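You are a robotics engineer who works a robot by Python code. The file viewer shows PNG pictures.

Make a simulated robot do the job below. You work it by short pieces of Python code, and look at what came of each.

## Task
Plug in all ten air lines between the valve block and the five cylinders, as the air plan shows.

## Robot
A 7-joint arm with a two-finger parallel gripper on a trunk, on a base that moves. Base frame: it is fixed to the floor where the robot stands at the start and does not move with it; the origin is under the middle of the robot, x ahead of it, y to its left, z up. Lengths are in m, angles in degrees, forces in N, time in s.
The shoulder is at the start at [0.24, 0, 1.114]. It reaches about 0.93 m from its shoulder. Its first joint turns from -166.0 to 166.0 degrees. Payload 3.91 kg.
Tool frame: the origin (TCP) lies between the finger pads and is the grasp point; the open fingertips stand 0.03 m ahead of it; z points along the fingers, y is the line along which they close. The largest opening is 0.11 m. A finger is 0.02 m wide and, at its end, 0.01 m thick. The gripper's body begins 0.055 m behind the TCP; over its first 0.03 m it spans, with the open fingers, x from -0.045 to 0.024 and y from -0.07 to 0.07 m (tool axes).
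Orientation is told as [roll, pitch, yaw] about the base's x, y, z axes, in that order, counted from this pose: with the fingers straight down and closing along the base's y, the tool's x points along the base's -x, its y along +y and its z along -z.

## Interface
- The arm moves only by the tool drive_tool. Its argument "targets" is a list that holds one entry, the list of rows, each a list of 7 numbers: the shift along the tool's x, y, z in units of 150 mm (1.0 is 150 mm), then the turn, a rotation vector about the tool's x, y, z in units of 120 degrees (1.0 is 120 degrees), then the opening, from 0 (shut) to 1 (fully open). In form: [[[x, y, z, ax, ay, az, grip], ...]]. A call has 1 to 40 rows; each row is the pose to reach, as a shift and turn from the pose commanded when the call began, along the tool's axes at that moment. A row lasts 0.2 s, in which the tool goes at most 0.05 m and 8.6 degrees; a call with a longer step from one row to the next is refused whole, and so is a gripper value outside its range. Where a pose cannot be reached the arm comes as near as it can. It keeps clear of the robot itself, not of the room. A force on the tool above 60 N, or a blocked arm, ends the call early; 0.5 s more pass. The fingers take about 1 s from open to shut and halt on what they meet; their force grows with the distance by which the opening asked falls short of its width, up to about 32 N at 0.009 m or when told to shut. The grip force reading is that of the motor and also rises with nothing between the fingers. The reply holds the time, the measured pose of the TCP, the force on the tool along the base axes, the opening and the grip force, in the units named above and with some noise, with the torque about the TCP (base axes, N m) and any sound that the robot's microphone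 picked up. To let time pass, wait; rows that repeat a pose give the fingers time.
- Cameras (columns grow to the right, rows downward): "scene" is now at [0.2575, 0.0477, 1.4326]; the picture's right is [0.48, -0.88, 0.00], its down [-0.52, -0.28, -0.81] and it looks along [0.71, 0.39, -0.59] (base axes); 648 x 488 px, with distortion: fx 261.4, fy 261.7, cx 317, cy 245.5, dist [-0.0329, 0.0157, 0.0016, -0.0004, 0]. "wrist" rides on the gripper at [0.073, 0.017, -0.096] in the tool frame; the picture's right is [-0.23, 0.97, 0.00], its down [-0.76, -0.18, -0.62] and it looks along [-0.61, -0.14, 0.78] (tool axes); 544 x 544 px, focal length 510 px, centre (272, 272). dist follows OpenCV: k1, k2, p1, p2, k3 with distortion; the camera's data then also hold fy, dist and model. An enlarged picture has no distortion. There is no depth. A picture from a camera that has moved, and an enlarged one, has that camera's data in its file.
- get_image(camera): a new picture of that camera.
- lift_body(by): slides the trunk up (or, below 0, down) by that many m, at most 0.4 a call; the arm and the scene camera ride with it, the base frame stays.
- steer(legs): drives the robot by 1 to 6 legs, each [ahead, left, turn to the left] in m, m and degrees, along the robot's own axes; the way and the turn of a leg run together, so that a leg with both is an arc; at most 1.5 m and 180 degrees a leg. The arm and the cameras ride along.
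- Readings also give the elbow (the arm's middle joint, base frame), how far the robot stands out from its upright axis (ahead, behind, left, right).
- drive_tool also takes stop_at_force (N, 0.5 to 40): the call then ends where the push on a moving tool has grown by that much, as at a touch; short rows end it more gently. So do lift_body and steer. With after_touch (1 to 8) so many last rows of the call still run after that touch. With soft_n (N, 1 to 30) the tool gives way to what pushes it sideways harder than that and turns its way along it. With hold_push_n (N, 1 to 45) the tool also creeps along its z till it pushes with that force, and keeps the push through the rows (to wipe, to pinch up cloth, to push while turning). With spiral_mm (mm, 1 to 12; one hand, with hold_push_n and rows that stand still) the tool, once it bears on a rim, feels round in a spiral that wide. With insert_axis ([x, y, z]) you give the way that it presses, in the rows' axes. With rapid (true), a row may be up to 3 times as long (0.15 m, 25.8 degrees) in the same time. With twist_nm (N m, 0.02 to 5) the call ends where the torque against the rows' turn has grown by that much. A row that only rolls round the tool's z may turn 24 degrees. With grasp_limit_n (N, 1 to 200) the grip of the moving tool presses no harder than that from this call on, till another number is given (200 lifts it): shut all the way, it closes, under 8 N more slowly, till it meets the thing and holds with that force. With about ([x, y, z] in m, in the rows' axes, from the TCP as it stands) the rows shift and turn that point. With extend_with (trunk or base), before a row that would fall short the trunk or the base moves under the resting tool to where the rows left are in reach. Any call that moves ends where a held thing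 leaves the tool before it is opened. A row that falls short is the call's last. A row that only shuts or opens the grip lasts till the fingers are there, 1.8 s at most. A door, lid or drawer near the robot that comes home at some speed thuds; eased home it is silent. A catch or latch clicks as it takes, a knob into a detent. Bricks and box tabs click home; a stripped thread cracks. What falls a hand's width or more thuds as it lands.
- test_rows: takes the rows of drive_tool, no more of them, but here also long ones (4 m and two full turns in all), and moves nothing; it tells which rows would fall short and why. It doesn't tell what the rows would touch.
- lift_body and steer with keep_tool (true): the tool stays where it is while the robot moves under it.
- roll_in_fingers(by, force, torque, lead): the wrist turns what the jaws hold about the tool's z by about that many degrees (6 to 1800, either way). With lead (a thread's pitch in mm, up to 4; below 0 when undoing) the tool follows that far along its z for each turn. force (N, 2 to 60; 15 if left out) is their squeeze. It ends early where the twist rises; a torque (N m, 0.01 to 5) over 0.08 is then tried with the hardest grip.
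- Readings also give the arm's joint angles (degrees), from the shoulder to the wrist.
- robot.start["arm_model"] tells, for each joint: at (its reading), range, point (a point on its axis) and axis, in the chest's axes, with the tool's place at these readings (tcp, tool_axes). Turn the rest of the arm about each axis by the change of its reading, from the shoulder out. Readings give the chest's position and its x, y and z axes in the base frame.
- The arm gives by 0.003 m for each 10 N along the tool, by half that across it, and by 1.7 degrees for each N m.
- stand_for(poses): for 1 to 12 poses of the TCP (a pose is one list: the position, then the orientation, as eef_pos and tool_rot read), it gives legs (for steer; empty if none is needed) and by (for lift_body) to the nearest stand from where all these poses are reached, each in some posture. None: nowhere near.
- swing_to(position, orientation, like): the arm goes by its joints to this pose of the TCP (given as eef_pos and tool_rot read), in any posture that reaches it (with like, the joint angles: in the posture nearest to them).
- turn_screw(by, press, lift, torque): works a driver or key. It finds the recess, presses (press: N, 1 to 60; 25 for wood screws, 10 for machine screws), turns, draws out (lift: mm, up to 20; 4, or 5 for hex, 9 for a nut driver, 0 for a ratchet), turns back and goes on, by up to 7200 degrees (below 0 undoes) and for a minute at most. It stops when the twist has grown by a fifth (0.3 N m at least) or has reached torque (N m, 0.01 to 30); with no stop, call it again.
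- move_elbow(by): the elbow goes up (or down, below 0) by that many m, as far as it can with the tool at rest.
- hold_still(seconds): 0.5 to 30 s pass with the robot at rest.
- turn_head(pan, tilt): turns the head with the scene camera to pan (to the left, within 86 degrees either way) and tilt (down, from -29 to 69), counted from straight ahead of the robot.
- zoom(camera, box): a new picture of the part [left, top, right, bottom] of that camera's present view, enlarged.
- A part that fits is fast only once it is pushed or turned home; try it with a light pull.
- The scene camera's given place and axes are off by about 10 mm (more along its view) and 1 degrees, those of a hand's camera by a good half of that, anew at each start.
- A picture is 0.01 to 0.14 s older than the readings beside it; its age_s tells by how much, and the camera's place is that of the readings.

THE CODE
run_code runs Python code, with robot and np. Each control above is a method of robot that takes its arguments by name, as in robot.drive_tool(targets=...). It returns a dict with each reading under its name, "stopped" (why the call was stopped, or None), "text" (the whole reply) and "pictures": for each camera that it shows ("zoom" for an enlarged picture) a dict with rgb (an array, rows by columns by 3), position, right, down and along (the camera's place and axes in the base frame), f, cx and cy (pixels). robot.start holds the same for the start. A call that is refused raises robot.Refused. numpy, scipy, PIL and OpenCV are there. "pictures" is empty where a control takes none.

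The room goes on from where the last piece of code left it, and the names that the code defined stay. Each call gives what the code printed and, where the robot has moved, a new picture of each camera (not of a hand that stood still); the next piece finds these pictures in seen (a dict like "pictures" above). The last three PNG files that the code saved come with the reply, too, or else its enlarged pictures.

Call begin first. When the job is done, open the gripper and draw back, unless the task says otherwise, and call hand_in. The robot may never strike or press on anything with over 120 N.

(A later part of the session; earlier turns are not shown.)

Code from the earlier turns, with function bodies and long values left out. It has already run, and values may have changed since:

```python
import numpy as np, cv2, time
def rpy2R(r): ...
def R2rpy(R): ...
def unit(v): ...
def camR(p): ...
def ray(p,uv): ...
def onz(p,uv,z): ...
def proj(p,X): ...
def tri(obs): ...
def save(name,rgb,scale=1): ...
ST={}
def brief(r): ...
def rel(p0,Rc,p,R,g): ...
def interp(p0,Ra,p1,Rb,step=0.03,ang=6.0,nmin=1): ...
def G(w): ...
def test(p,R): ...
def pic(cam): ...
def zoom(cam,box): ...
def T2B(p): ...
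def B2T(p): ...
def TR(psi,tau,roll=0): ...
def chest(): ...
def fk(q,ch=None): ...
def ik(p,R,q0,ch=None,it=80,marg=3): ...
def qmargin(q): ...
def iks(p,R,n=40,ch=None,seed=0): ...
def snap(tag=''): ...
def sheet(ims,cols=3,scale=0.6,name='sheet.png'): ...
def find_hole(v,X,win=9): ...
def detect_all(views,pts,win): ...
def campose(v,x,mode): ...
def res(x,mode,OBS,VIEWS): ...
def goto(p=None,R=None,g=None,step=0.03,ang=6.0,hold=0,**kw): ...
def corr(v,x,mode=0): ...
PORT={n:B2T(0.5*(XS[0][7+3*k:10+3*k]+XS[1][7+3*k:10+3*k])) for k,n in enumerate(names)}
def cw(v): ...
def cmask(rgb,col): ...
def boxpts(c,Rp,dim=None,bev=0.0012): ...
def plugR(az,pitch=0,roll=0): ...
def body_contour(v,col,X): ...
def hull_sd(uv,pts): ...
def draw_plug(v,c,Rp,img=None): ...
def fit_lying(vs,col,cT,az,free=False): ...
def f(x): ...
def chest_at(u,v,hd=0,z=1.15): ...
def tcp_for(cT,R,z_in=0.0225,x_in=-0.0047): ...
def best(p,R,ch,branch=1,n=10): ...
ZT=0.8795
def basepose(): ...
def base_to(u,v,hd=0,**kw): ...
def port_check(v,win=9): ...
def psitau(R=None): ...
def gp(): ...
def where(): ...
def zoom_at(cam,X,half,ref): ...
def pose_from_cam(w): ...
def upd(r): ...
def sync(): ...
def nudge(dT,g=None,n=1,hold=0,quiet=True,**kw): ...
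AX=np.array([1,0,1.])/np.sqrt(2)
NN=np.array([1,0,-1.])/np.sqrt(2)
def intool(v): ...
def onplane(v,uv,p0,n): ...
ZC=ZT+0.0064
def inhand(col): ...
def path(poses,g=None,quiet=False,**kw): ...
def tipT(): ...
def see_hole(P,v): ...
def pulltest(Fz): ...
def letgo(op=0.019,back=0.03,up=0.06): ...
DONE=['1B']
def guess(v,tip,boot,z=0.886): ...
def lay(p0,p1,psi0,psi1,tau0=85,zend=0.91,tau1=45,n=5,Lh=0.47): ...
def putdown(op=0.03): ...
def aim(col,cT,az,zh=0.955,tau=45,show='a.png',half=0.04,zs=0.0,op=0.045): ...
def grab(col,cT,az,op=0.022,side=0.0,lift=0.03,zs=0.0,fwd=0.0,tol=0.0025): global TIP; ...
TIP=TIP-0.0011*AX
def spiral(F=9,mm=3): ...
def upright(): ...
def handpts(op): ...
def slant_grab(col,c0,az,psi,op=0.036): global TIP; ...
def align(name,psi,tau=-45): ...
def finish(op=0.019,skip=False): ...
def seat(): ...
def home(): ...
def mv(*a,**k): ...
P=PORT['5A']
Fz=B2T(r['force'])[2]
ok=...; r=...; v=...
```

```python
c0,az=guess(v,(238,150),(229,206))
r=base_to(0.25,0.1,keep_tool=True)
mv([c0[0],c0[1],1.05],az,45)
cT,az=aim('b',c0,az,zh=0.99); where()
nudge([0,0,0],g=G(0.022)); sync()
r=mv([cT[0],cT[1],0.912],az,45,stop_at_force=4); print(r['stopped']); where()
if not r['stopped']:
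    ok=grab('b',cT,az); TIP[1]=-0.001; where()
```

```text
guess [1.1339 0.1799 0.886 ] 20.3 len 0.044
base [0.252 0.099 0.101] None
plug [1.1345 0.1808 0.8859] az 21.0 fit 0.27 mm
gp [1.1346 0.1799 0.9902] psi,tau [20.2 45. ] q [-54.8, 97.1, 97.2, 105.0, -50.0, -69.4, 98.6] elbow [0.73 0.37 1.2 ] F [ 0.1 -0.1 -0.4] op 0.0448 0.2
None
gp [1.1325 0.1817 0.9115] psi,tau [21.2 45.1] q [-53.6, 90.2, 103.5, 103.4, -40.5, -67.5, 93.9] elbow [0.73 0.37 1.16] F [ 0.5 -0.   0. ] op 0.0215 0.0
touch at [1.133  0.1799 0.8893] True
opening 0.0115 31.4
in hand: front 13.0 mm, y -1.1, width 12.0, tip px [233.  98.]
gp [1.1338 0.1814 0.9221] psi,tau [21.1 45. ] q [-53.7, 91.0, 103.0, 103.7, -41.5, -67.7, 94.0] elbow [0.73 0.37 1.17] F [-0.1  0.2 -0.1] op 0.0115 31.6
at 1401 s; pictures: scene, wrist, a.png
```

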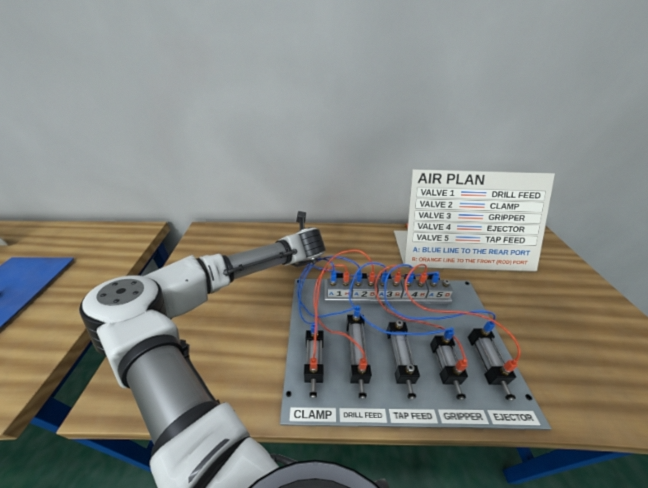

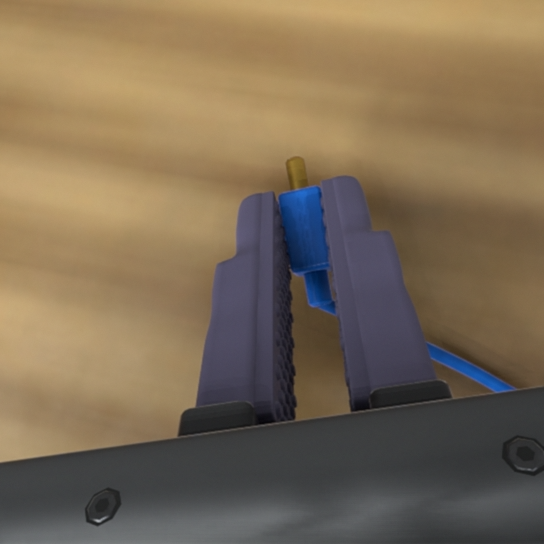

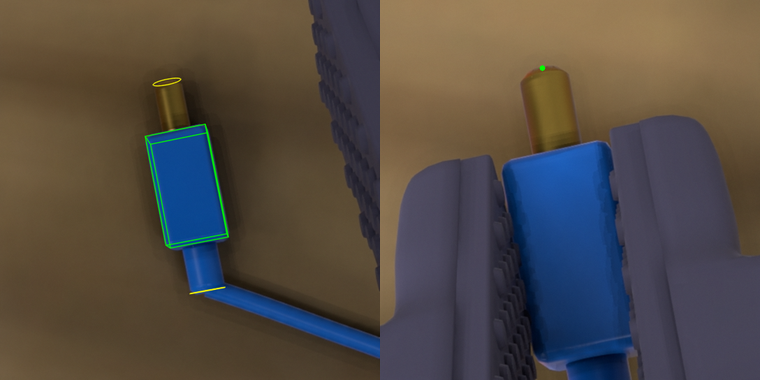

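```python
mv([1.13,0.14,0.99],21,45); mv([1.09,0.0,1.15],35,35); where()
r=base_to(0.2,-0.05,keep_tool=True)
mv([0.99,-0.10,1.26],60,10); where(); mv([0.90,-0.09,1.25],110,-8); where()
r=base_to(0.11,-0.10,keep_tool=True)
mv([0.87,-0.09,1.15],170,-30); P=PORT['Tr']; mv(P+[0,0,0.09],180,-45,pt=TIP); where()
r=mv(P+[0,0,0.03],180,-45,pt=TIP,stop_at_force=4); print(r['stopped'])
align('Tr',180)
```

```text
gp [ 1.0896 -0.0024  1.1495] psi,tau [35.1 35.4] q [-28.8, 108.5, 82.5, 92.2, -73.4, -101.4, 85.0] elbow [0.8  0.24 1.29] F [ 0.5  0.8 -1.2] op 0.0115 32.2
base [ 0.201 -0.05   0.059] None
gp [ 0.9899 -0.0995  1.2615] psi,tau [59.7 10.3] q [-32.1, 116.4, 73.2, 72.1, -100.9, -115.2, 76.4] elbow [0.73 0.09 1.34] F [ 0.4 -0.1 -0.1] op 0.0115 31.7
gp [ 0.8999 -0.0915  1.25  ] psi,tau [110.4  -8.1] q [-51.6, 113.4, 63.9, 93.6, -120.0, -104.6, 15.8] elbow [0.67 0.18 1.33] F [-0.4  0.1 -0.7] op 0.0115 31.7
base [ 0.109 -0.099  0.064] None
gp [ 0.8677 -0.0895  1.0585] psi,tau [179.9 -44.9] q [-68.5, 101.8, 86.4, 132.2, -58.2, -67.9, -73.9] elbow [0.51 0.21 1.25] F [-0.1  1.1 -0.4] op 0.0115 32.0
None
Tr hole-P [-0.  -0.7 -1.5] score 0.65 hole-tip [ -0.7  -1.3 -10.4] sd [0.5 1.1]
at 1426 s; pictures: scene, wrist, a.png
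```

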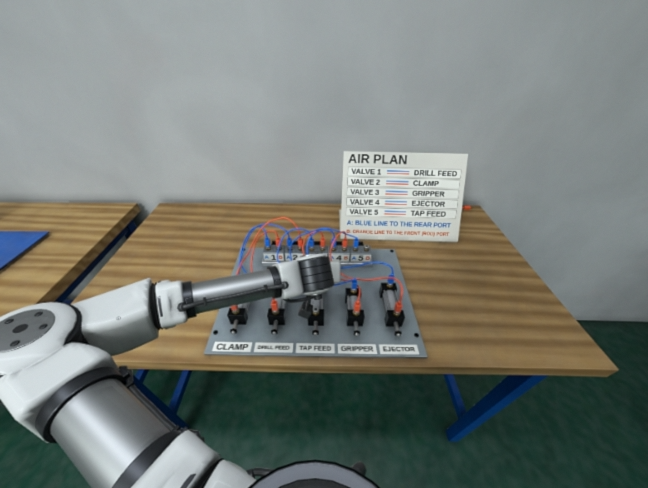

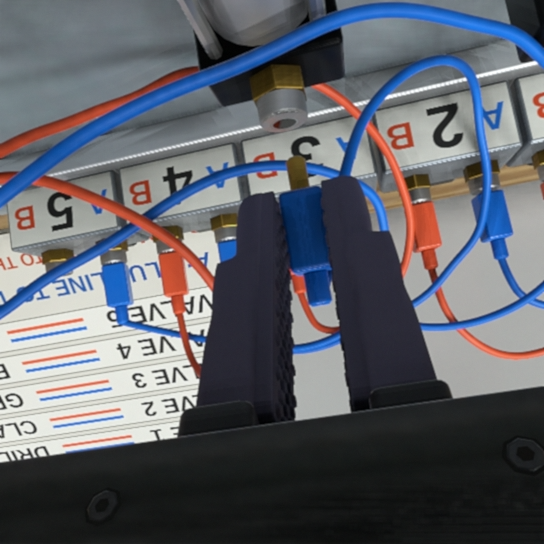

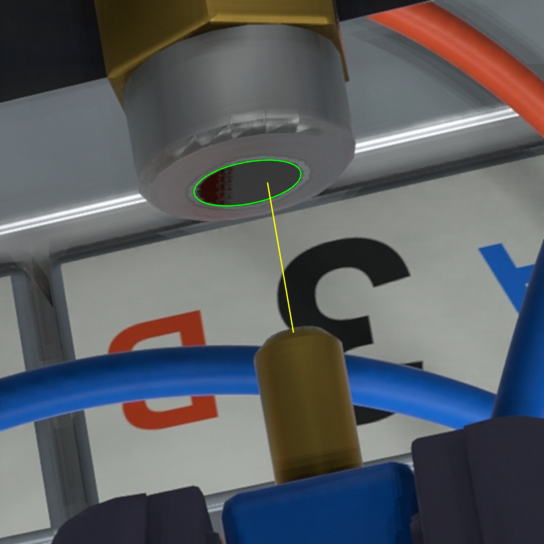

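```python
ok=finish()
if ok:
    mv([0.85,-0.10,1.17],170,-10); mv([0.88,-0.12,1.2],90,8); mv([0.92,-0.14,1.2],15,35,g=1.0); v=sync(); save('b.png',v['rgb'],1.2)
    mv([0.85,-0.16,1.22],20,35)
    r=base_to(0.20,-0.85); where()
    sc=pic('scene'); z=zoom_at('scene',T2B([1.25,-0.66,0.98]),0.25,sc); save('c.png',z['rgb'])
```

```text
second look: side -0.5 mm, down -5.7, score 0.45
first stop [-0.9 -0.7  0.4] True [ 0.9 -0.2 -0.7]
on the rim; spiral
t 1435.0 p [0.84, 0.1261, 0.9765] rot [-0.5, -46.2, 14.9] F [-3.1, -1.2, 0.8] T [-0.05, 0.06, -0.07] op 0.0115 gf 32.3 stop: stopped in row 5: it sank and bears again, or is held from two sides; the commanded pose is now the measured one
    mean force: [-2.84, -1.28, 6.66] | joints allow a turn about the tool's z of: [280.0, -160.0] | the tool went since the first touch: [-0.0004, 0.0005, -0.0035] | stopped in row 5: it sank and bears again, or is held from two sides; the commanded pose is now the measured one
after spiral [-0.6261 -0.4221 -6.6163] [-3.3 -0.4  0.8]
upright [ 0.0002 -0.0035 -1.    ] [-1.3  0.4 -2.7] [-0.8097  0.6836 -6.207 ]
[-0.7787 -0.0247 -9.2861] 8.7
!! no snap
at 1438 s; pictures: scene, wrist, a.png
```

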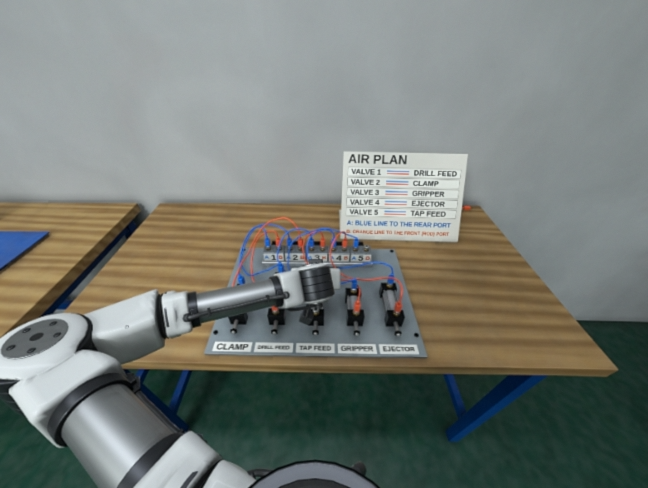

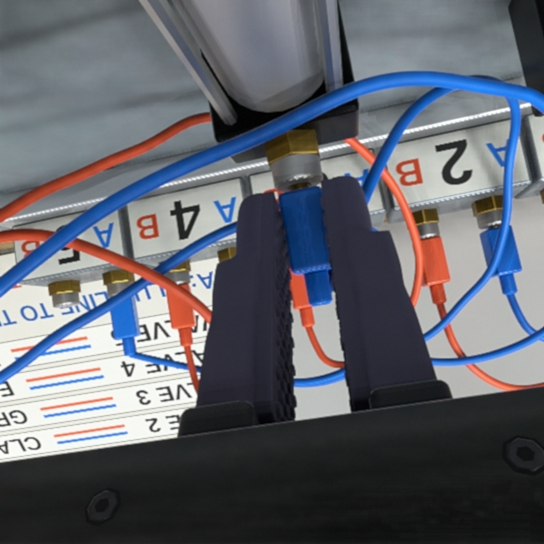

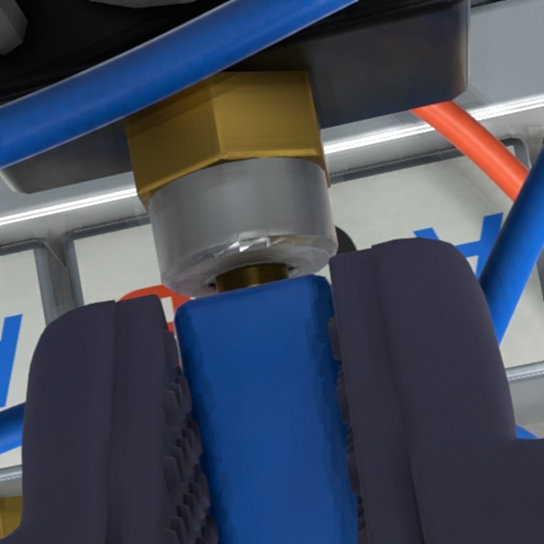

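```python
r=nudge([0,0,-0.008],n=8,stop_at_force=14); sync(); Fz=B2T(r['force'])[2]; print((tipT()-ST['Q'])*1e3,B2T(r['force']),r.get('heard'),r['stopped'])
save('a.png',zoom('wrist',[230,110,380,260])['rgb'],0.6)
if 'snap' in r['text']:
    ok=pulltest(Fz); save('a.png',ST['seatimg'],0.6)
    if ok:
        letgo(); DONE.append('Tr')
        mv([0.85,-0.10,1.17],170,-10); mv([0.88,-0.12,1.2],90,8); mv([0.92,-0.14,1.2],15,35,g=1.0); v=sync(); save('b.png',v['rgb'],1.2)
        mv([0.85,-0.16,1.22],20,35)
        r=base_to(0.20,-0.85); where()
        sc=pic('scene'); z=zoom_at('scene',T2B([1.25,-0.66,0.98]),0.25,sc); save('c.png',z['rgb'])
```

```text
heard: snap
[ -1.5804  -0.5552 -10.6418] [-3.9964  0.5279 20.    ] snap None
pull -4.5 N, rose -0.3 mm
base [ 0.204 -0.857  0.415] None
gp [ 0.9436 -0.9106  1.2204] psi,tau [20.3 34.9] q [-48.5, 114.8, 67.5, 112.0, -86.4, -98.4, 94.7] elbow [ 0.68 -0.63  1.33] F [-0.2  0.8 -0.3] op 0.1098 0.0
at 1462 s; pictures: scene, wrist, a.png, b.png, c.png
```

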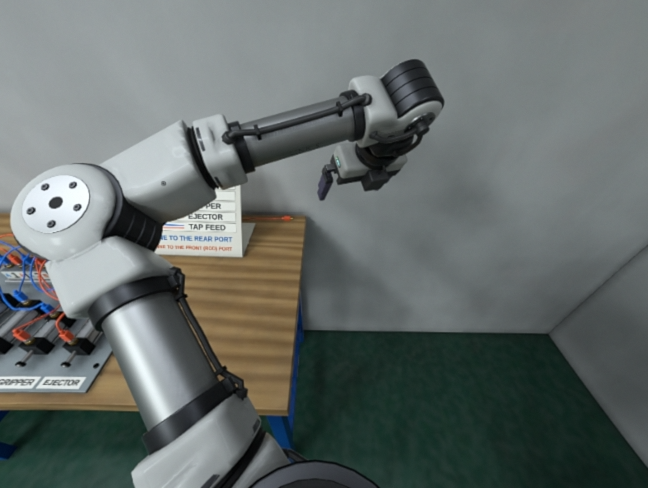

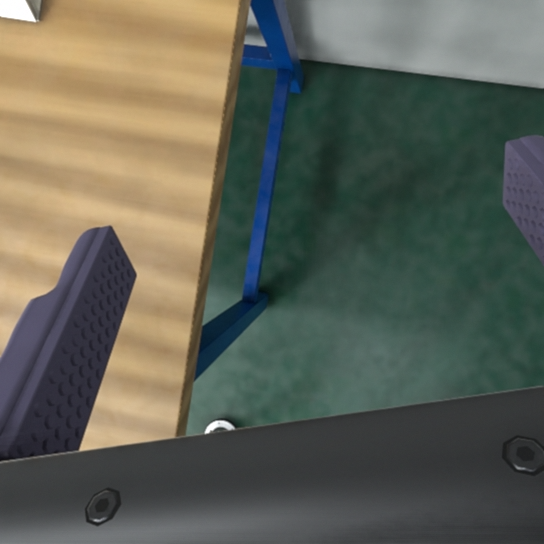

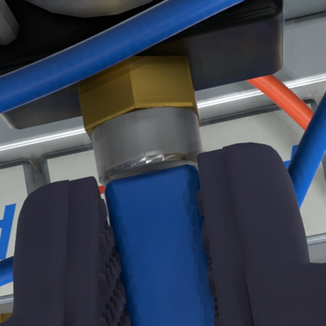

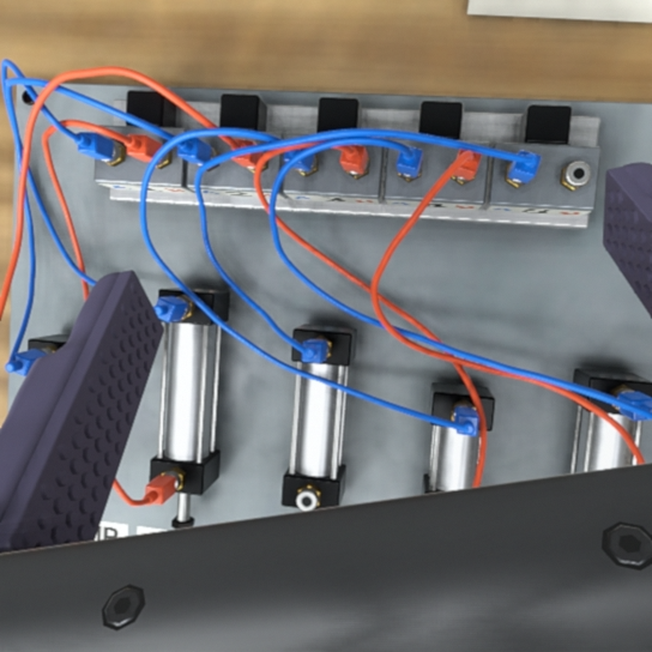

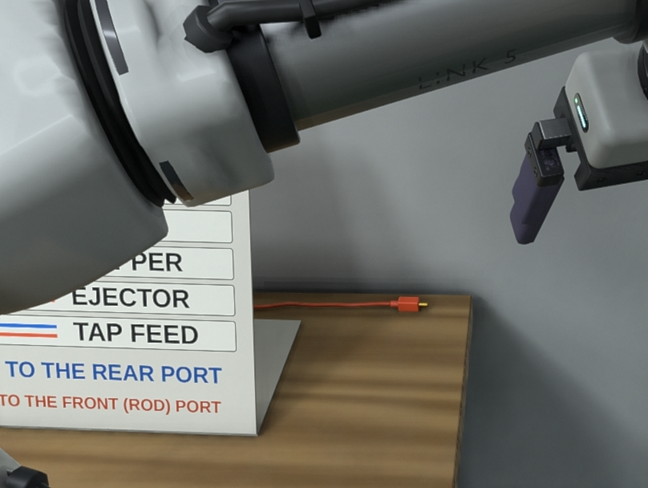

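```python
r=base_to(0.28,-0.92)
mv([1.15,-0.80,1.12],35,42,g=G(0.06)); mv([1.27,-0.75,1.03],40,46); where(); v=sync(); save('a.png',v['rgb'],1.2)
```

```text
base [ 0.278 -0.918  0.449] None
gp [ 1.2692 -0.7507  1.0299] psi,tau [40.1 45.9] q [-39.4, 96.4, 95.8, 69.1, -53.5, -73.2, 103.1] elbow [ 0.81 -0.71  1.21] F [ 0.9  1.  -0.1] op 0.0596 0.0
at 1468 s; pictures: scene, wrist, a.png
```

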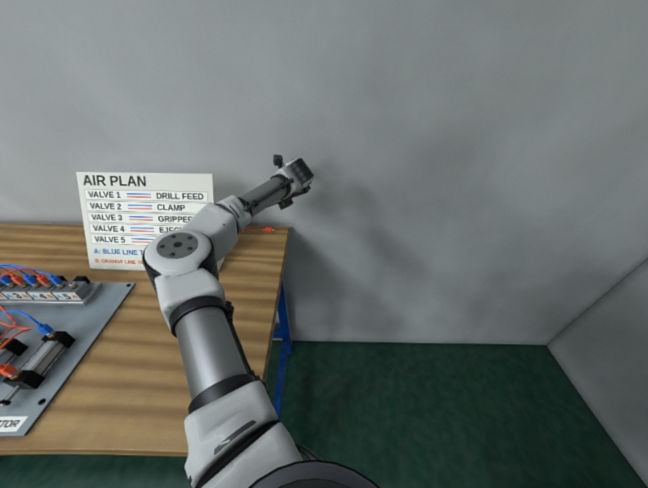

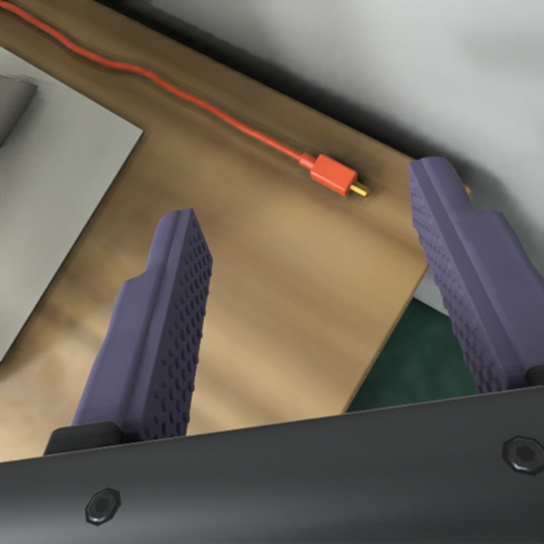

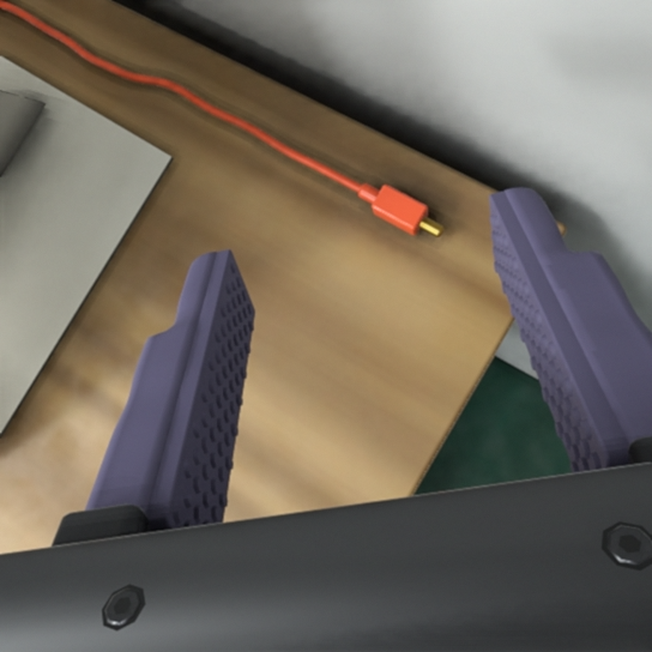

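```python
c0,az=guess(v,(368,192),(302,159)); az%=360
print('sign corner',B2T(onz(v,(143,131),ZT+.003)),'table corner',B2T(onz(v,(428,266),ZT)))
ok=slant_grab('o',c0,az,50); print(ok)
if ok:
    nudge([-0.008,0,0.03],n=3); sync(); where()
```

```text
guess [ 1.3215 -0.7197  0.886 ] -88.9 len 0.043
sign corner [ 1.2909 -0.5982  0.8825] table corner [ 1.3023 -0.7908  0.8795]
plug [ 1.3211 -0.7189  0.8859] 270.1419756319559 0.3987865125593814
gp [ 1.3195 -0.7176  0.9096] psi,tau [49.8 44.9] q [-22.2, 84.1, 97.1, 32.7, -49.3, -62.8, 105.9] elbow [ 0.86 -0.81  1.13] F [-0.2  0.1  0. ] op 0.0365 0.1
touch [ 1.3189 -0.7185  0.8889] True
opening 0.0122
True
gp [ 1.3115 -0.7173  0.9207] psi,tau [50.3 44.9] q [-25.6, 84.9, 96.2, 39.5, -47.6, -66.2, 103.5] elbow [ 0.85 -0.79  1.13] F [ 0.  -0.7 -0.7] op 0.0122 26.6
at 1483 s; pictures: scene, wrist, a.png
```

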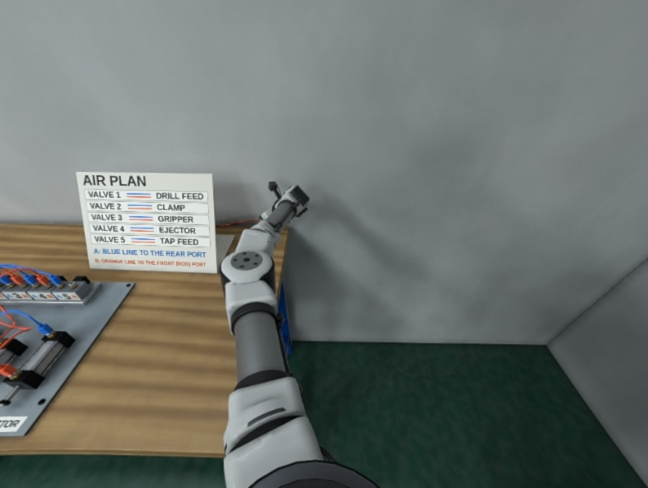

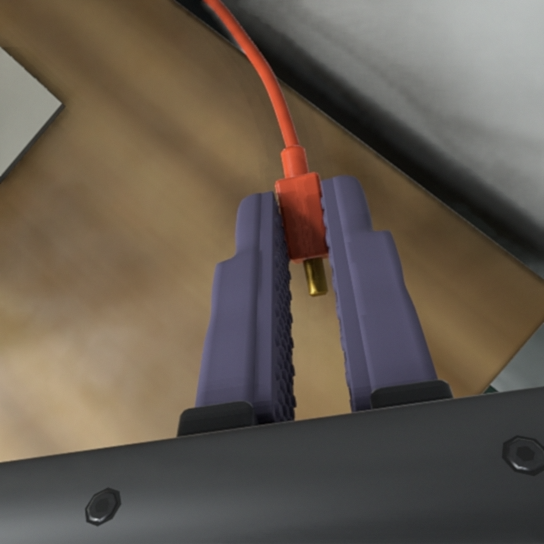

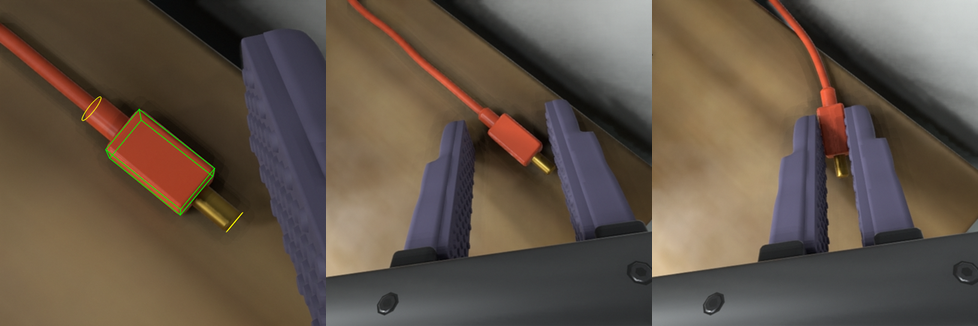

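```python
r=mv([1.28,-0.76,0.97],52,45,stop_at_force=4); print(r['stopped'])
r=mv([1.27,-0.84,1.12],50,55,stop_at_force=4); print(r['stopped']); where()
r=mv([1.27,-0.84,1.26],45,65,stop_at_force=4); print(r['stopped']); where()
```

```text
None
None
gp [ 1.2713 -0.8426  1.1192] psi,tau [50.1 55. ] q [-26.4, 100.8, 92.8, 65.5, -46.0, -89.9, 92.2] elbow [ 0.85 -0.79  1.23] F [-0.2 -0.6  0.5] op 0.0122 26.8
None
gp [ 1.2684 -0.8412  1.2592] psi,tau [45.1 65. ] q [-28.2, 111.1, 90.3, 67.0, -45.1, -88.5, 99.3] elbow [ 0.83 -0.78  1.3 ] F [ 0.4 -0.7 -0.1] op 0.0122 26.7
at 1499 s; pictures: scene, wrist
```

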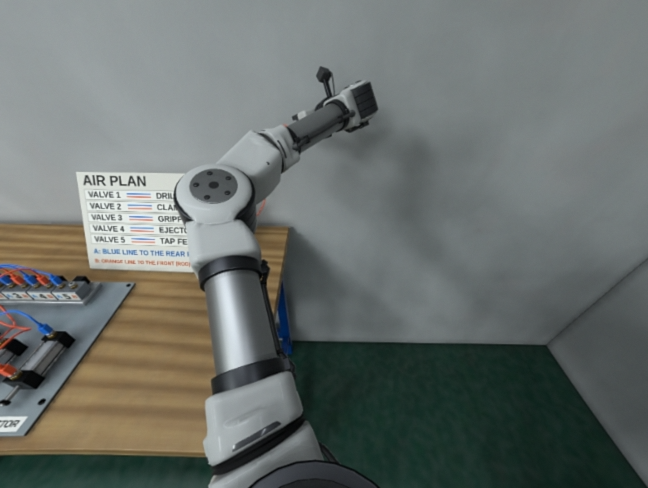

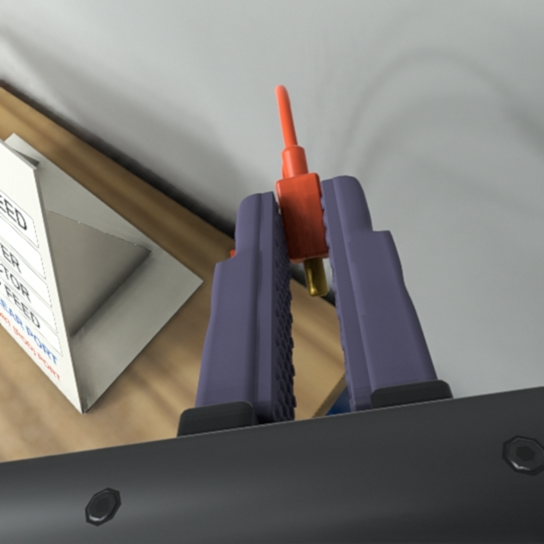

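```python
r=mv([1.24,-0.81,1.36],35,78,stop_at_force=4); print(r['stopped'])
r=mv([1.15,-0.82,1.46],20,85,step=0.012); r=mv([0.93,-0.86,1.57],5,90,step=0.012); where()
r=base_to(0.17,-0.90); 
upd(robot.hold_still(seconds=6)); where()
```

```text
None
gp [ 0.9293 -0.8583  1.5682] psi,tau [ 5.1 89.9] q [-68.2, 110.8, 24.8, 115.4, -61.6, -88.3, 128.0] elbow [ 0.65 -0.62  1.33] F [-0.8  1.1 -0.2] op 0.0122 27.0
base [ 0.173 -0.901  0.569] None
gp [ 0.8253 -0.8398  1.5694] psi,tau [ 5.3 90.2] q [-68.2, 110.7, 24.9, 115.6, -61.3, -88.2, 127.8] elbow [ 0.54 -0.6   1.33] F [-0.3 -0.8 -0.1] op 0.0122 26.1
at 1521 s; pictures: scene, wrist
```

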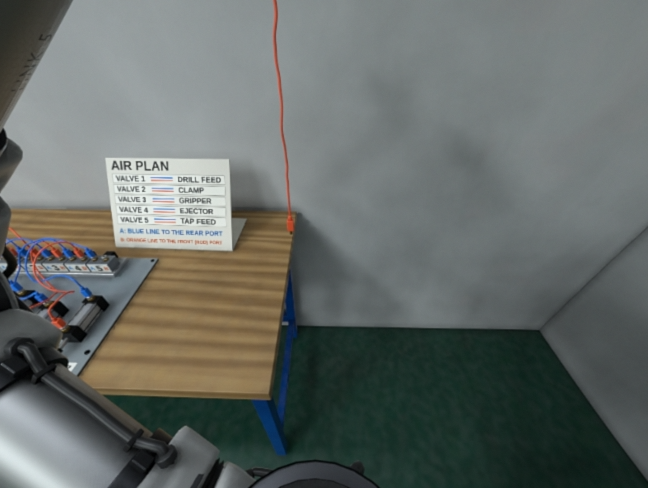

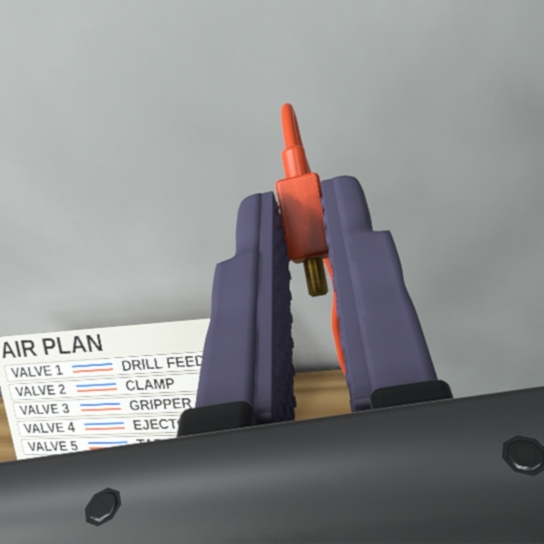

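```python
r=base_to(0.17,0.2); where()
r=mv([1.0,0.38,1.52],20,88,step=0.012); r=base_to(0.27,0.2,keep_tool=True)
r=mv([1.17,0.42,1.42],35,80,step=0.012); upd(robot.hold_still(seconds=6)); where()
mv([1.17,0.42,1.34],38,75,step=0.012); mv([1.17,0.41,1.29],42,70,step=0.01)
mv([1.17,0.33,1.20],55,58); where(); mv([1.17,0.24,1.10],68,48); where()
r=base_to(0.28,0.06,keep_tool=True)
mv([1.17,0.15,1.0],78,45); mv([1.17,0.075,0.94],85,45); where()
r=mv([1.17,0.07,0.91],85,45,stop_at_force=4); where()
```

```text
base [0.171 0.193 0.611] None
gp [0.8227 0.2555 1.5685] psi,tau [ 5.3 90.2] q [-68.2, 110.7, 24.9, 115.6, -61.3, -88.1, 127.8] elbow [0.54 0.49 1.33] F [0.5 0.6 0.9] op 0.0122 26.4
base [0.269 0.199 0.616] None
gp [1.1703 0.419  1.4224] psi,tau [34.8 80.4] q [-55.1, 105.2, 60.4, 88.4, -31.9, -82.6, 121.2] elbow [0.73 0.47 1.28] F [-0.2 -0.6  0.1] op 0.0122 26.6
gp [1.1695 0.3287 1.2024] psi,tau [55.  57.8] q [-38.9, 95.8, 72.1, 86.4, -33.3, -110.8, 98.8] elbow [0.81 0.4  1.21] F [ 0.2  1.3 -1.4] op 0.0122 26.9
gp [1.1704 0.2424 1.0997] psi,tau [68.  47.9] q [-26.1, 100.1, 89.7, 74.6, -54.2, -111.2, 74.0] elbow [0.84 0.33 1.23] F [ 0.5  0.5 -0.3] op 0.0122 26.6
base [0.281 0.058 0.527] None
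gp [1.1723 0.0758 0.9414] psi,tau [85.1 44.7] q [-16.6, 91.0, 102.5, 61.1, -61.5, -107.4, 54.1] elbow [0.87 0.13 1.17] F [-0.3  0.1 -0.1] op 0.0122 26.7
gp [1.1698 0.07   0.9091] psi,tau [85.1 44.8] q [-15.5, 88.9, 104.6, 60.1, -61.6, -105.3, 52.2] elbow [0.88 0.13 1.16] F [ 1.  -0.3  1. ] op 0.0122 26.5
at 1563 s; pictures: scene, wrist
```

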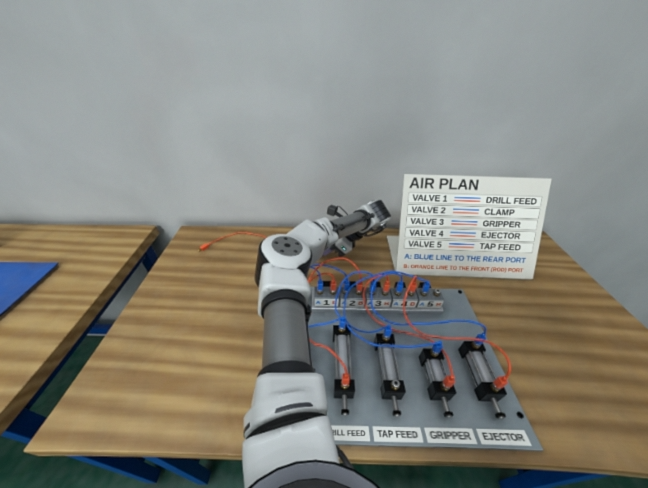

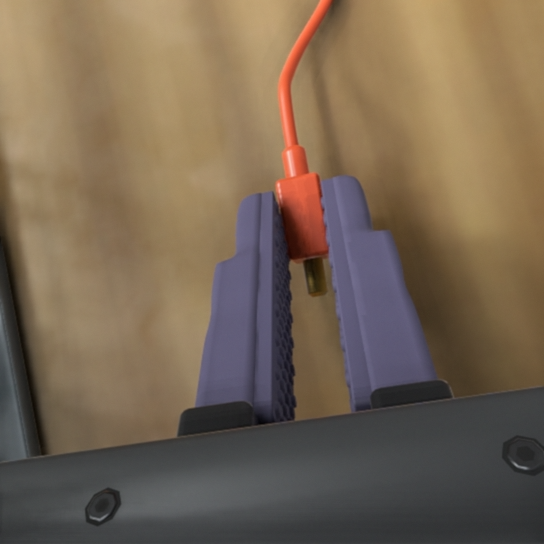

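```python
putdown(op=0.026)
mv([1.12,0.09,1.14],90,20); r=base_to(0.28,0.18,keep_tool=True); mv([1.10,0.1,1.17],170,0); mv([1.12,0.1,1.14],250,15); mv([1.17,0.07,1.04],265,42,g=G(0.08)); v=sync(); where()
```

```text
base [0.28  0.179 0.515] None
gp [1.1725 0.072  1.0387] psi,tau [265.2  41.9] q [-31.6, 91.6, 85.2, 57.3, -128.3, -80.1, -108.5] elbow [0.84 0.34 1.18] F [-0.2  1.3  0.3] op 0.0794 0.0
at 1580 s; pictures: scene, wrist
```

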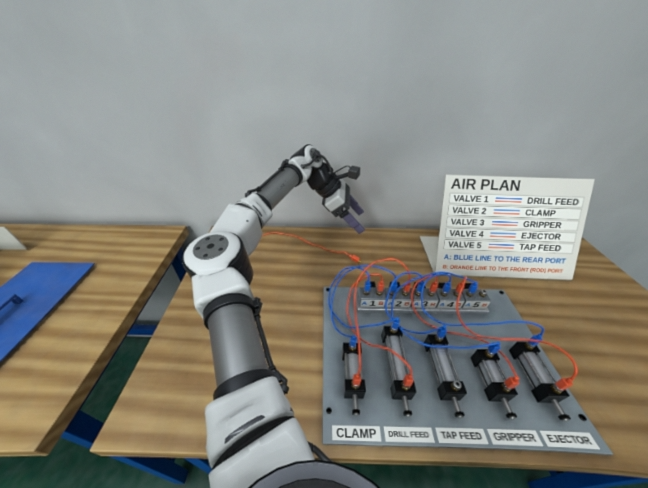

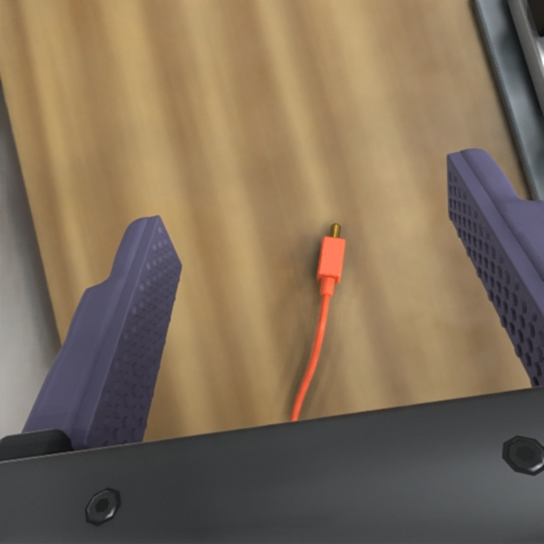

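```python
c0,az=guess(v,(337,224),(326,294)); az%=360
mv([c0[0],c0[1],0.955],258,45,g=G(0.045),hold=1); v=sync()
z=cw(zoom_at('wrist',T2B([c0[0],c0[1],ZC]),0.04,v)); c,Rp,az2,e=fit_lying([z],'o',[c0[0],c0[1],ZC],az); cT=B2T(c); ST['aimimg']=draw_plug(z,c,Rp); print(cT,az2,e); where()
ok=grab('o',cT,257,op=0.026); TIP[1]=-0.001; where()
```

```text
guess [1.1728 0.0696 0.886 ] -113.9 len 0.041
[1.1708 0.0691 0.8859] 246.35507110005145 0.7371355954597999
gp [1.1708 0.0668 0.955 ] psi,tau [257.9  45.2] q [-26.8, 84.5, 87.6, 47.7, -129.2, -82.7, -94.4] elbow [0.85 0.32 1.14] F [ 1.1 -0.4  0. ] op 0.0446 0.0
touch at [1.1707 0.071  0.8891] True
opening 0.0119 31.7
in hand: front 13.3 mm, y -1.1, width 12.2, tip px [231.  94.]
gp [1.1702 0.072  0.9201] psi,tau [257.   44.7] q [-25.4, 80.9, 86.0, 44.2, -125.6, -83.7, -91.1] elbow [0.85 0.3  1.11] F [ 0.1 -0.7  0.5] op 0.0118 32.1
at 1589 s; pictures: scene, wrist, a.png
```

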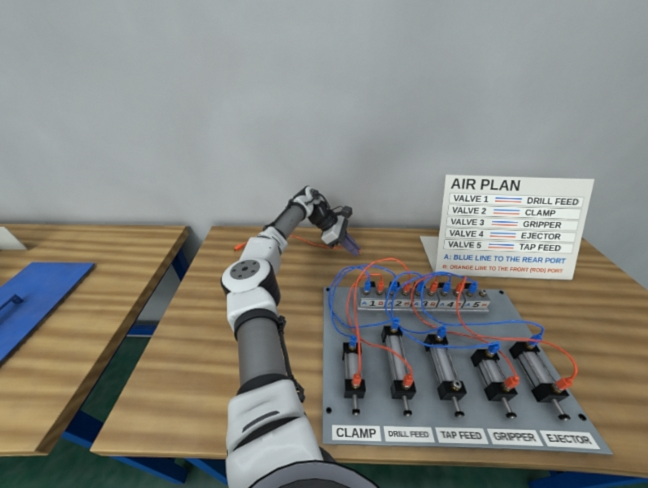

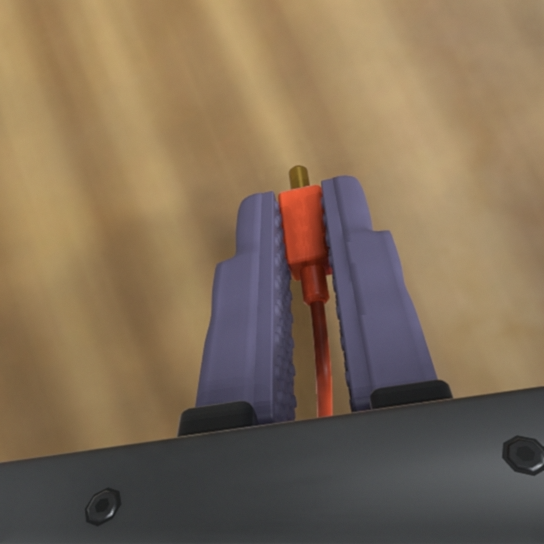

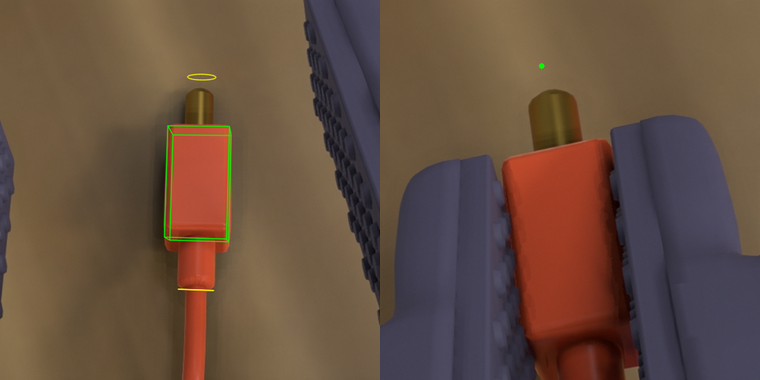

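```python
r=base_to(0.28,0.10,keep_tool=True)
mv([1.19,0.02,0.915],275,55); mv([1.20,-0.07,0.905],275,58); where()
c=gp(); sync(); r=mv([c[0],c[1]-0.005,0.884],275,58,step=0.003,stop_at_force=3); where()
nudge([0,0,0.001]); nudge([0,0,0],g=G(0.026),hold=2); nudge([0,0,0.08],n=4)
cT,az=aim('o',[1.2,-0.077,0.886],275); where()
```

```text
base [0.281 0.103 0.515] None
gp [ 1.2007 -0.0702  0.9051] psi,tau [275.   57.5] q [-27.2, 73.4, 82.2, 51.7, -128.0, -64.0, -102.4] elbow [0.84 0.24 1.07] F [-0.2  0.3 -0.1] op 0.0118 32.4
gp [ 1.2005 -0.0749  0.8881] psi,tau [274.8  58.1] q [-26.2, 72.7, 83.3, 49.9, -129.6, -63.2, -100.3] elbow [0.85 0.23 1.06] F [ 0.1 -0.1 -0.2] op 0.0118 31.8
plug [ 1.2006 -0.0725  0.8859] az 271.6 fit 0.73 mm
gp [ 1.2    -0.0765  0.9554] psi,tau [275.3  45.2] q [-26.1, 84.4, 87.5, 56.9, -123.5, -64.9, -115.8] elbow [0.86 0.23 1.13] F [-0.5 -0.3  0.8] op 0.0447 0.0
at 1601 s; pictures: scene, wrist, a.png
```

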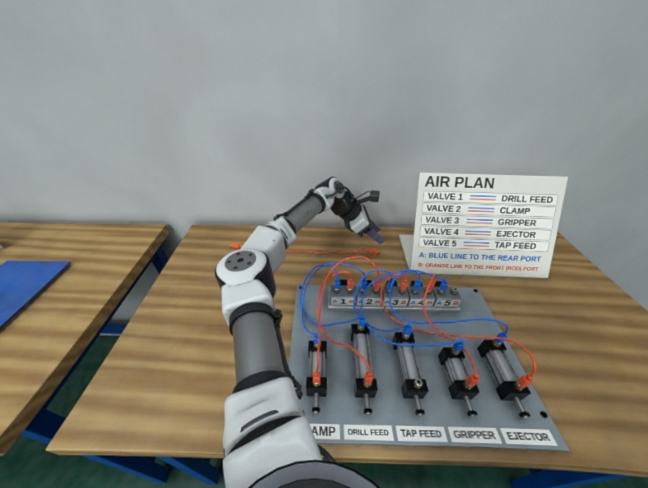

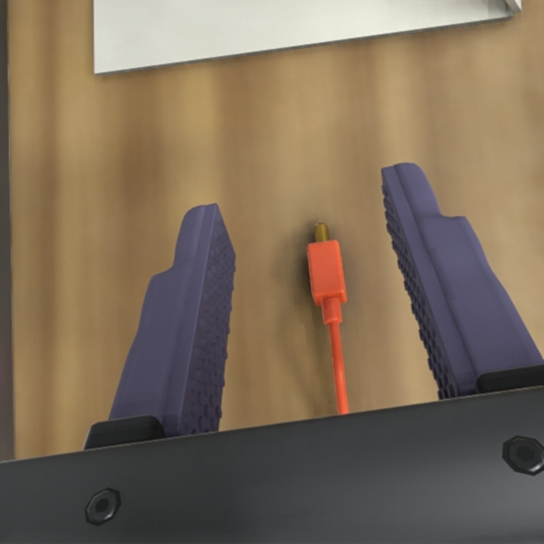

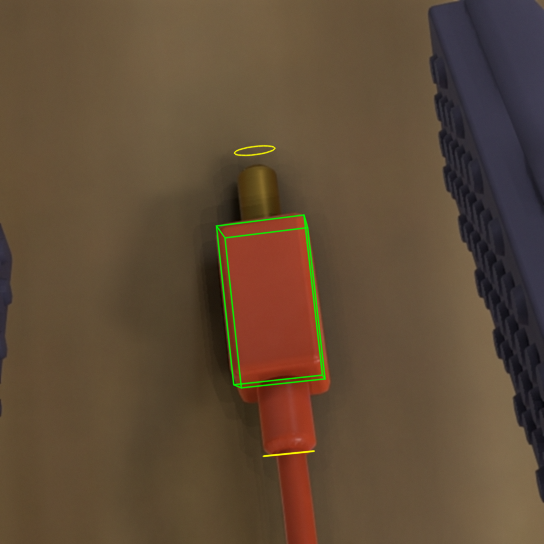

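```python
v=sync(); Za=cw(zoom_at('wrist',T2B([cT[0],cT[1],0.89]),0.03,v))
mv([1.16,-0.03,1.12],275,30); mv([1.06,0.0,1.19],180,0); mv([1.05,-0.03,1.19],60,15); mv([1.09,-0.07,1.13],0,72,g=G(0.09)); v=sync(); where()
Zb=cw(zoom_at('wrist',T2B([cT[0],cT[1],0.89]),0.035,v))
save('a.png',Za['rgb']); save('b.png',Zb['rgb'])
```

```text
gp [ 1.09   -0.0697  1.1304] psi,tau [ 0.1 71.7] q [-36.2, 107.7, 92.9, 125.2, -30.3, -83.0, 79.1] elbow [0.82 0.28 1.27] F [ 0.3 -0.1 -0.1] op 0.0902 0.0
at 1615 s; pictures: scene, wrist, a.png, b.png
```

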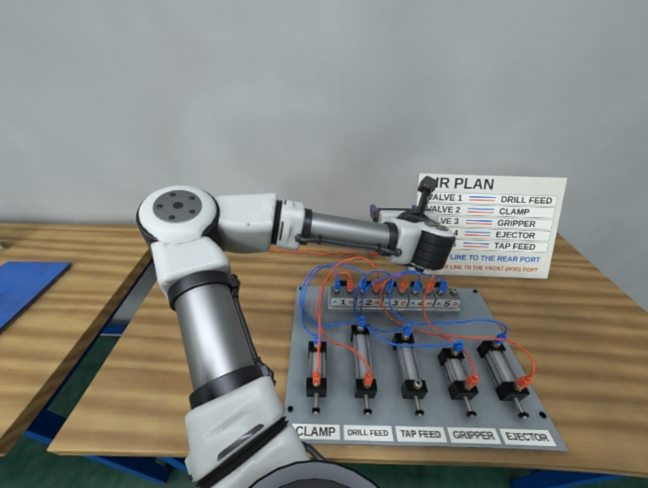

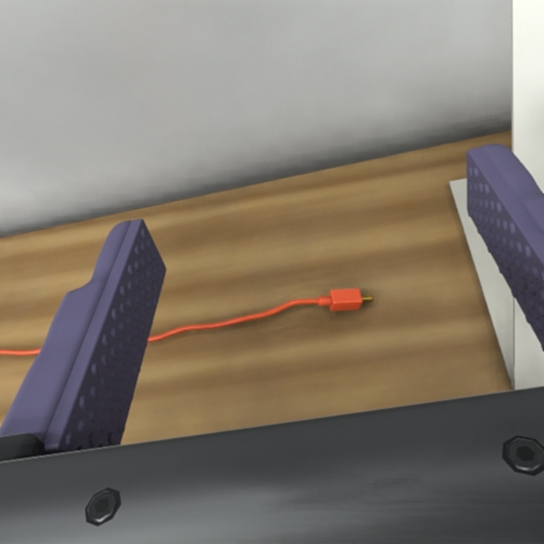

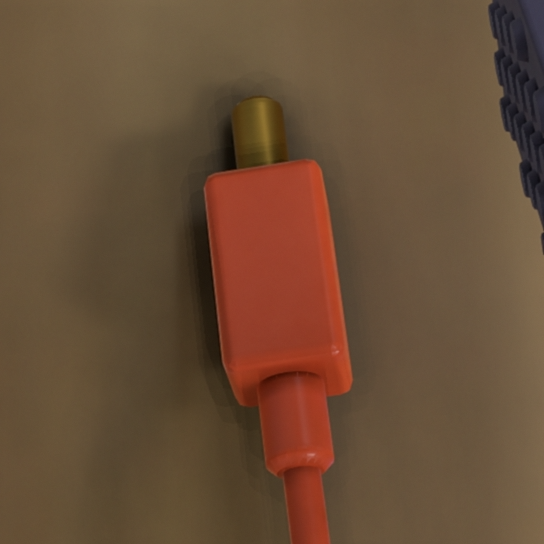

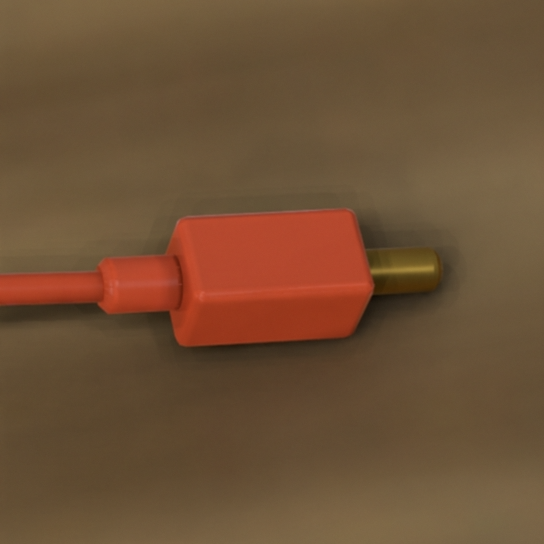

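```python
C={}
for n,pa,pb in [('ff',(206,175),(353,209)),('fn',(318,159),(374,287)),('rn',(346,349),(200,296)),('rf',(226,364),(180,217)),('tip',(256,106),(439,270)),('boot',(301,466),(103,287))]:
    X,e=tri([(Za,pa),(Zb,pb)]); C[n]=B2T(X); print(n,C[n],e)
for nm,a in [('top',(C['ff']+C['fn']-C['rn']-C['rf'])/2),('axis',C['tip']-C['boot'])]:
    print(nm,'pitch %.1f az %.1f len %.4f'%(np.degrees(np.arcsin(-a[2]/np.linalg.norm(a))),np.degrees(np.arctan2(a[1],a[0]))%360,np.linalg.norm(a)))
s_=(C['ff']+C['rf']-C['fn']-C['rn'])/2; print('roll',np.degrees(np.arcsin(s_[2]/np.linalg.norm(s_))))
```

```text
ff [ 1.207  -0.0839  0.8921] [0.0, 0.0]
fn [ 1.1946 -0.0844  0.8931] [0.0002, 0.0002]
rn [ 1.1932 -0.0631  0.9011] [0.0001, 0.0001]
rf [ 1.2057 -0.0623  0.8998] [0.0002, 0.0002]
tip [ 1.2015 -0.0932  0.8819] [0.0002, 0.0002]
boot [ 1.1989 -0.0512  0.8973] [0.0001, 0.0001]
top pitch 20.0 az 273.6 len 0.0229
axis pitch 20.1 az 273.5 len 0.0448
roll -5.390750008476474
at 1615 s; pictures: none, as the robot has not moved
```

```python
ax=unit(C['tip']-C['boot']); cen=C['tip']-0.023*ax; Rg=TR(273.5,25)
g_=cen+B2T(Rg@(0.0022*NN-0.0015*AX)); print(cen,g_,B2T(Rg@AX),ax)
mv([1.06,-0.03,1.19],50,20); mv([1.06,0.0,1.19],170,0); mv([1.14,-0.03,1.13],265,15); mv([g_[0],g_[1],1.0],273.5,25,g=G(0.024)); sync()
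mv([g_[0],g_[1],0.92],273.5,25,hold=1); sync(); mv([g_[0],g_[1],0.903],273.5,25,step=0.008); sync()
r=mv([g_[0],g_[1],0.881],273.5,25,step=0.0016,stop_at_force=3); v=sync(); print('touch',gp(),bool(r['stopped']))
assert r['stopped'] and gp()[2]<0.8895
nudge([0,0,0.0056],n=2,hold=1); v=sync(); where()
r=nudge([0,0,0],g=0.0,hold=2); print(r['opening']); sync(); nudge([0,0,0.03],n=3); sync(); TIP=inhand('o'); TIP[1]=-0.001; save('a.png',ST['handimg'])
```

```text
[ 1.2002 -0.0716  0.8898] [ 1.2002 -0.0709  0.8924] [ 0.0574 -0.9379 -0.342 ] [ 0.0581 -0.9375 -0.343 ]
touch [ 1.2005 -0.0725  0.8881] True
gp [ 1.1988 -0.0722  0.8914] psi,tau [273.2  25.4] q [-17.3, 86.5, 96.0, 49.3, -113.3, -69.5, -119.6] elbow [0.87 0.18 1.15] F [-0.3 -0.5  0. ] op 0.0245 0.1
0.0117
in hand: front 11.5 mm, y -1.8, width 11.2, tip px [228. 117.]
at 1637 s; pictures: scene, wrist, a.png
```

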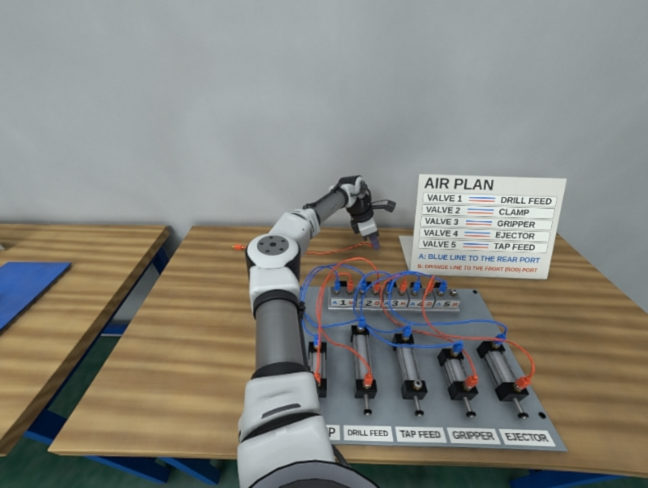

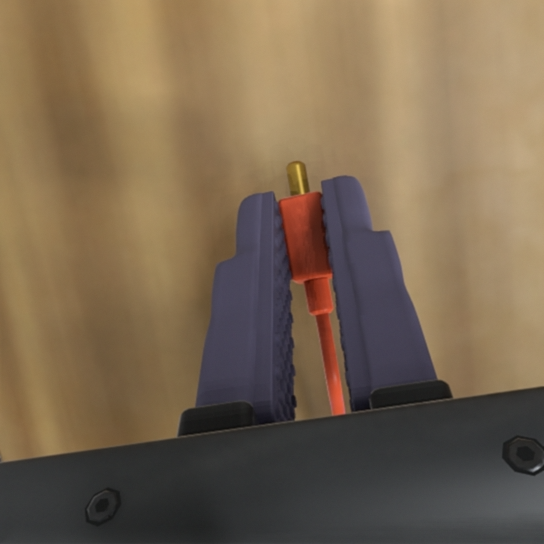

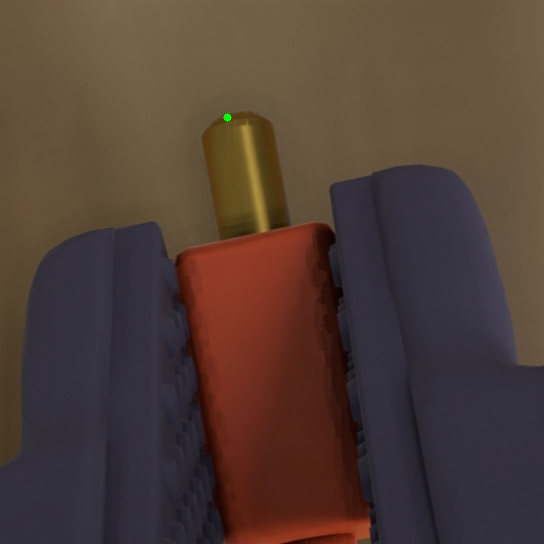

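```python
mv([1.24,-0.08,0.97],290,38); mv([1.29,-0.11,0.99],305,45); mv([1.2,-0.11,1.04],280,35)
mv([1.10,-0.11,1.10],268,20); r=base_to(0.25,-0.10,keep_tool=True)
mv([1.02,-0.14,1.13],258,-5); r=base_to(0.22,-0.27,keep_tool=True)
P=PORT['5B']; mv(P+[0.005,0.015,0.11],256,-40,pt=TIP); mv(P+[0,0,0.04],256,-45,pt=TIP); where()
sc_=align('5B',256)
```

```text
base [ 0.25 -0.1   0.52] None
base [ 0.221 -0.273  0.569] None
gp [ 0.9911 -0.2469  1.0168] psi,tau [256.3 -44.9] q [-32.1, 110.0, 106.2, 101.5, -78.9, -106.1, -140.2] elbow [ 0.77 -0.11  1.28] F [-0.5  0.1 -0.2] op 0.0117 31.7
5B hole-P [-0.2  0.1 -1.7] score 0.80 hole-tip [  0.3  -1.  -11.2] sd [0.9 0.4]
at 1660 s; pictures: scene, wrist, a.png
```

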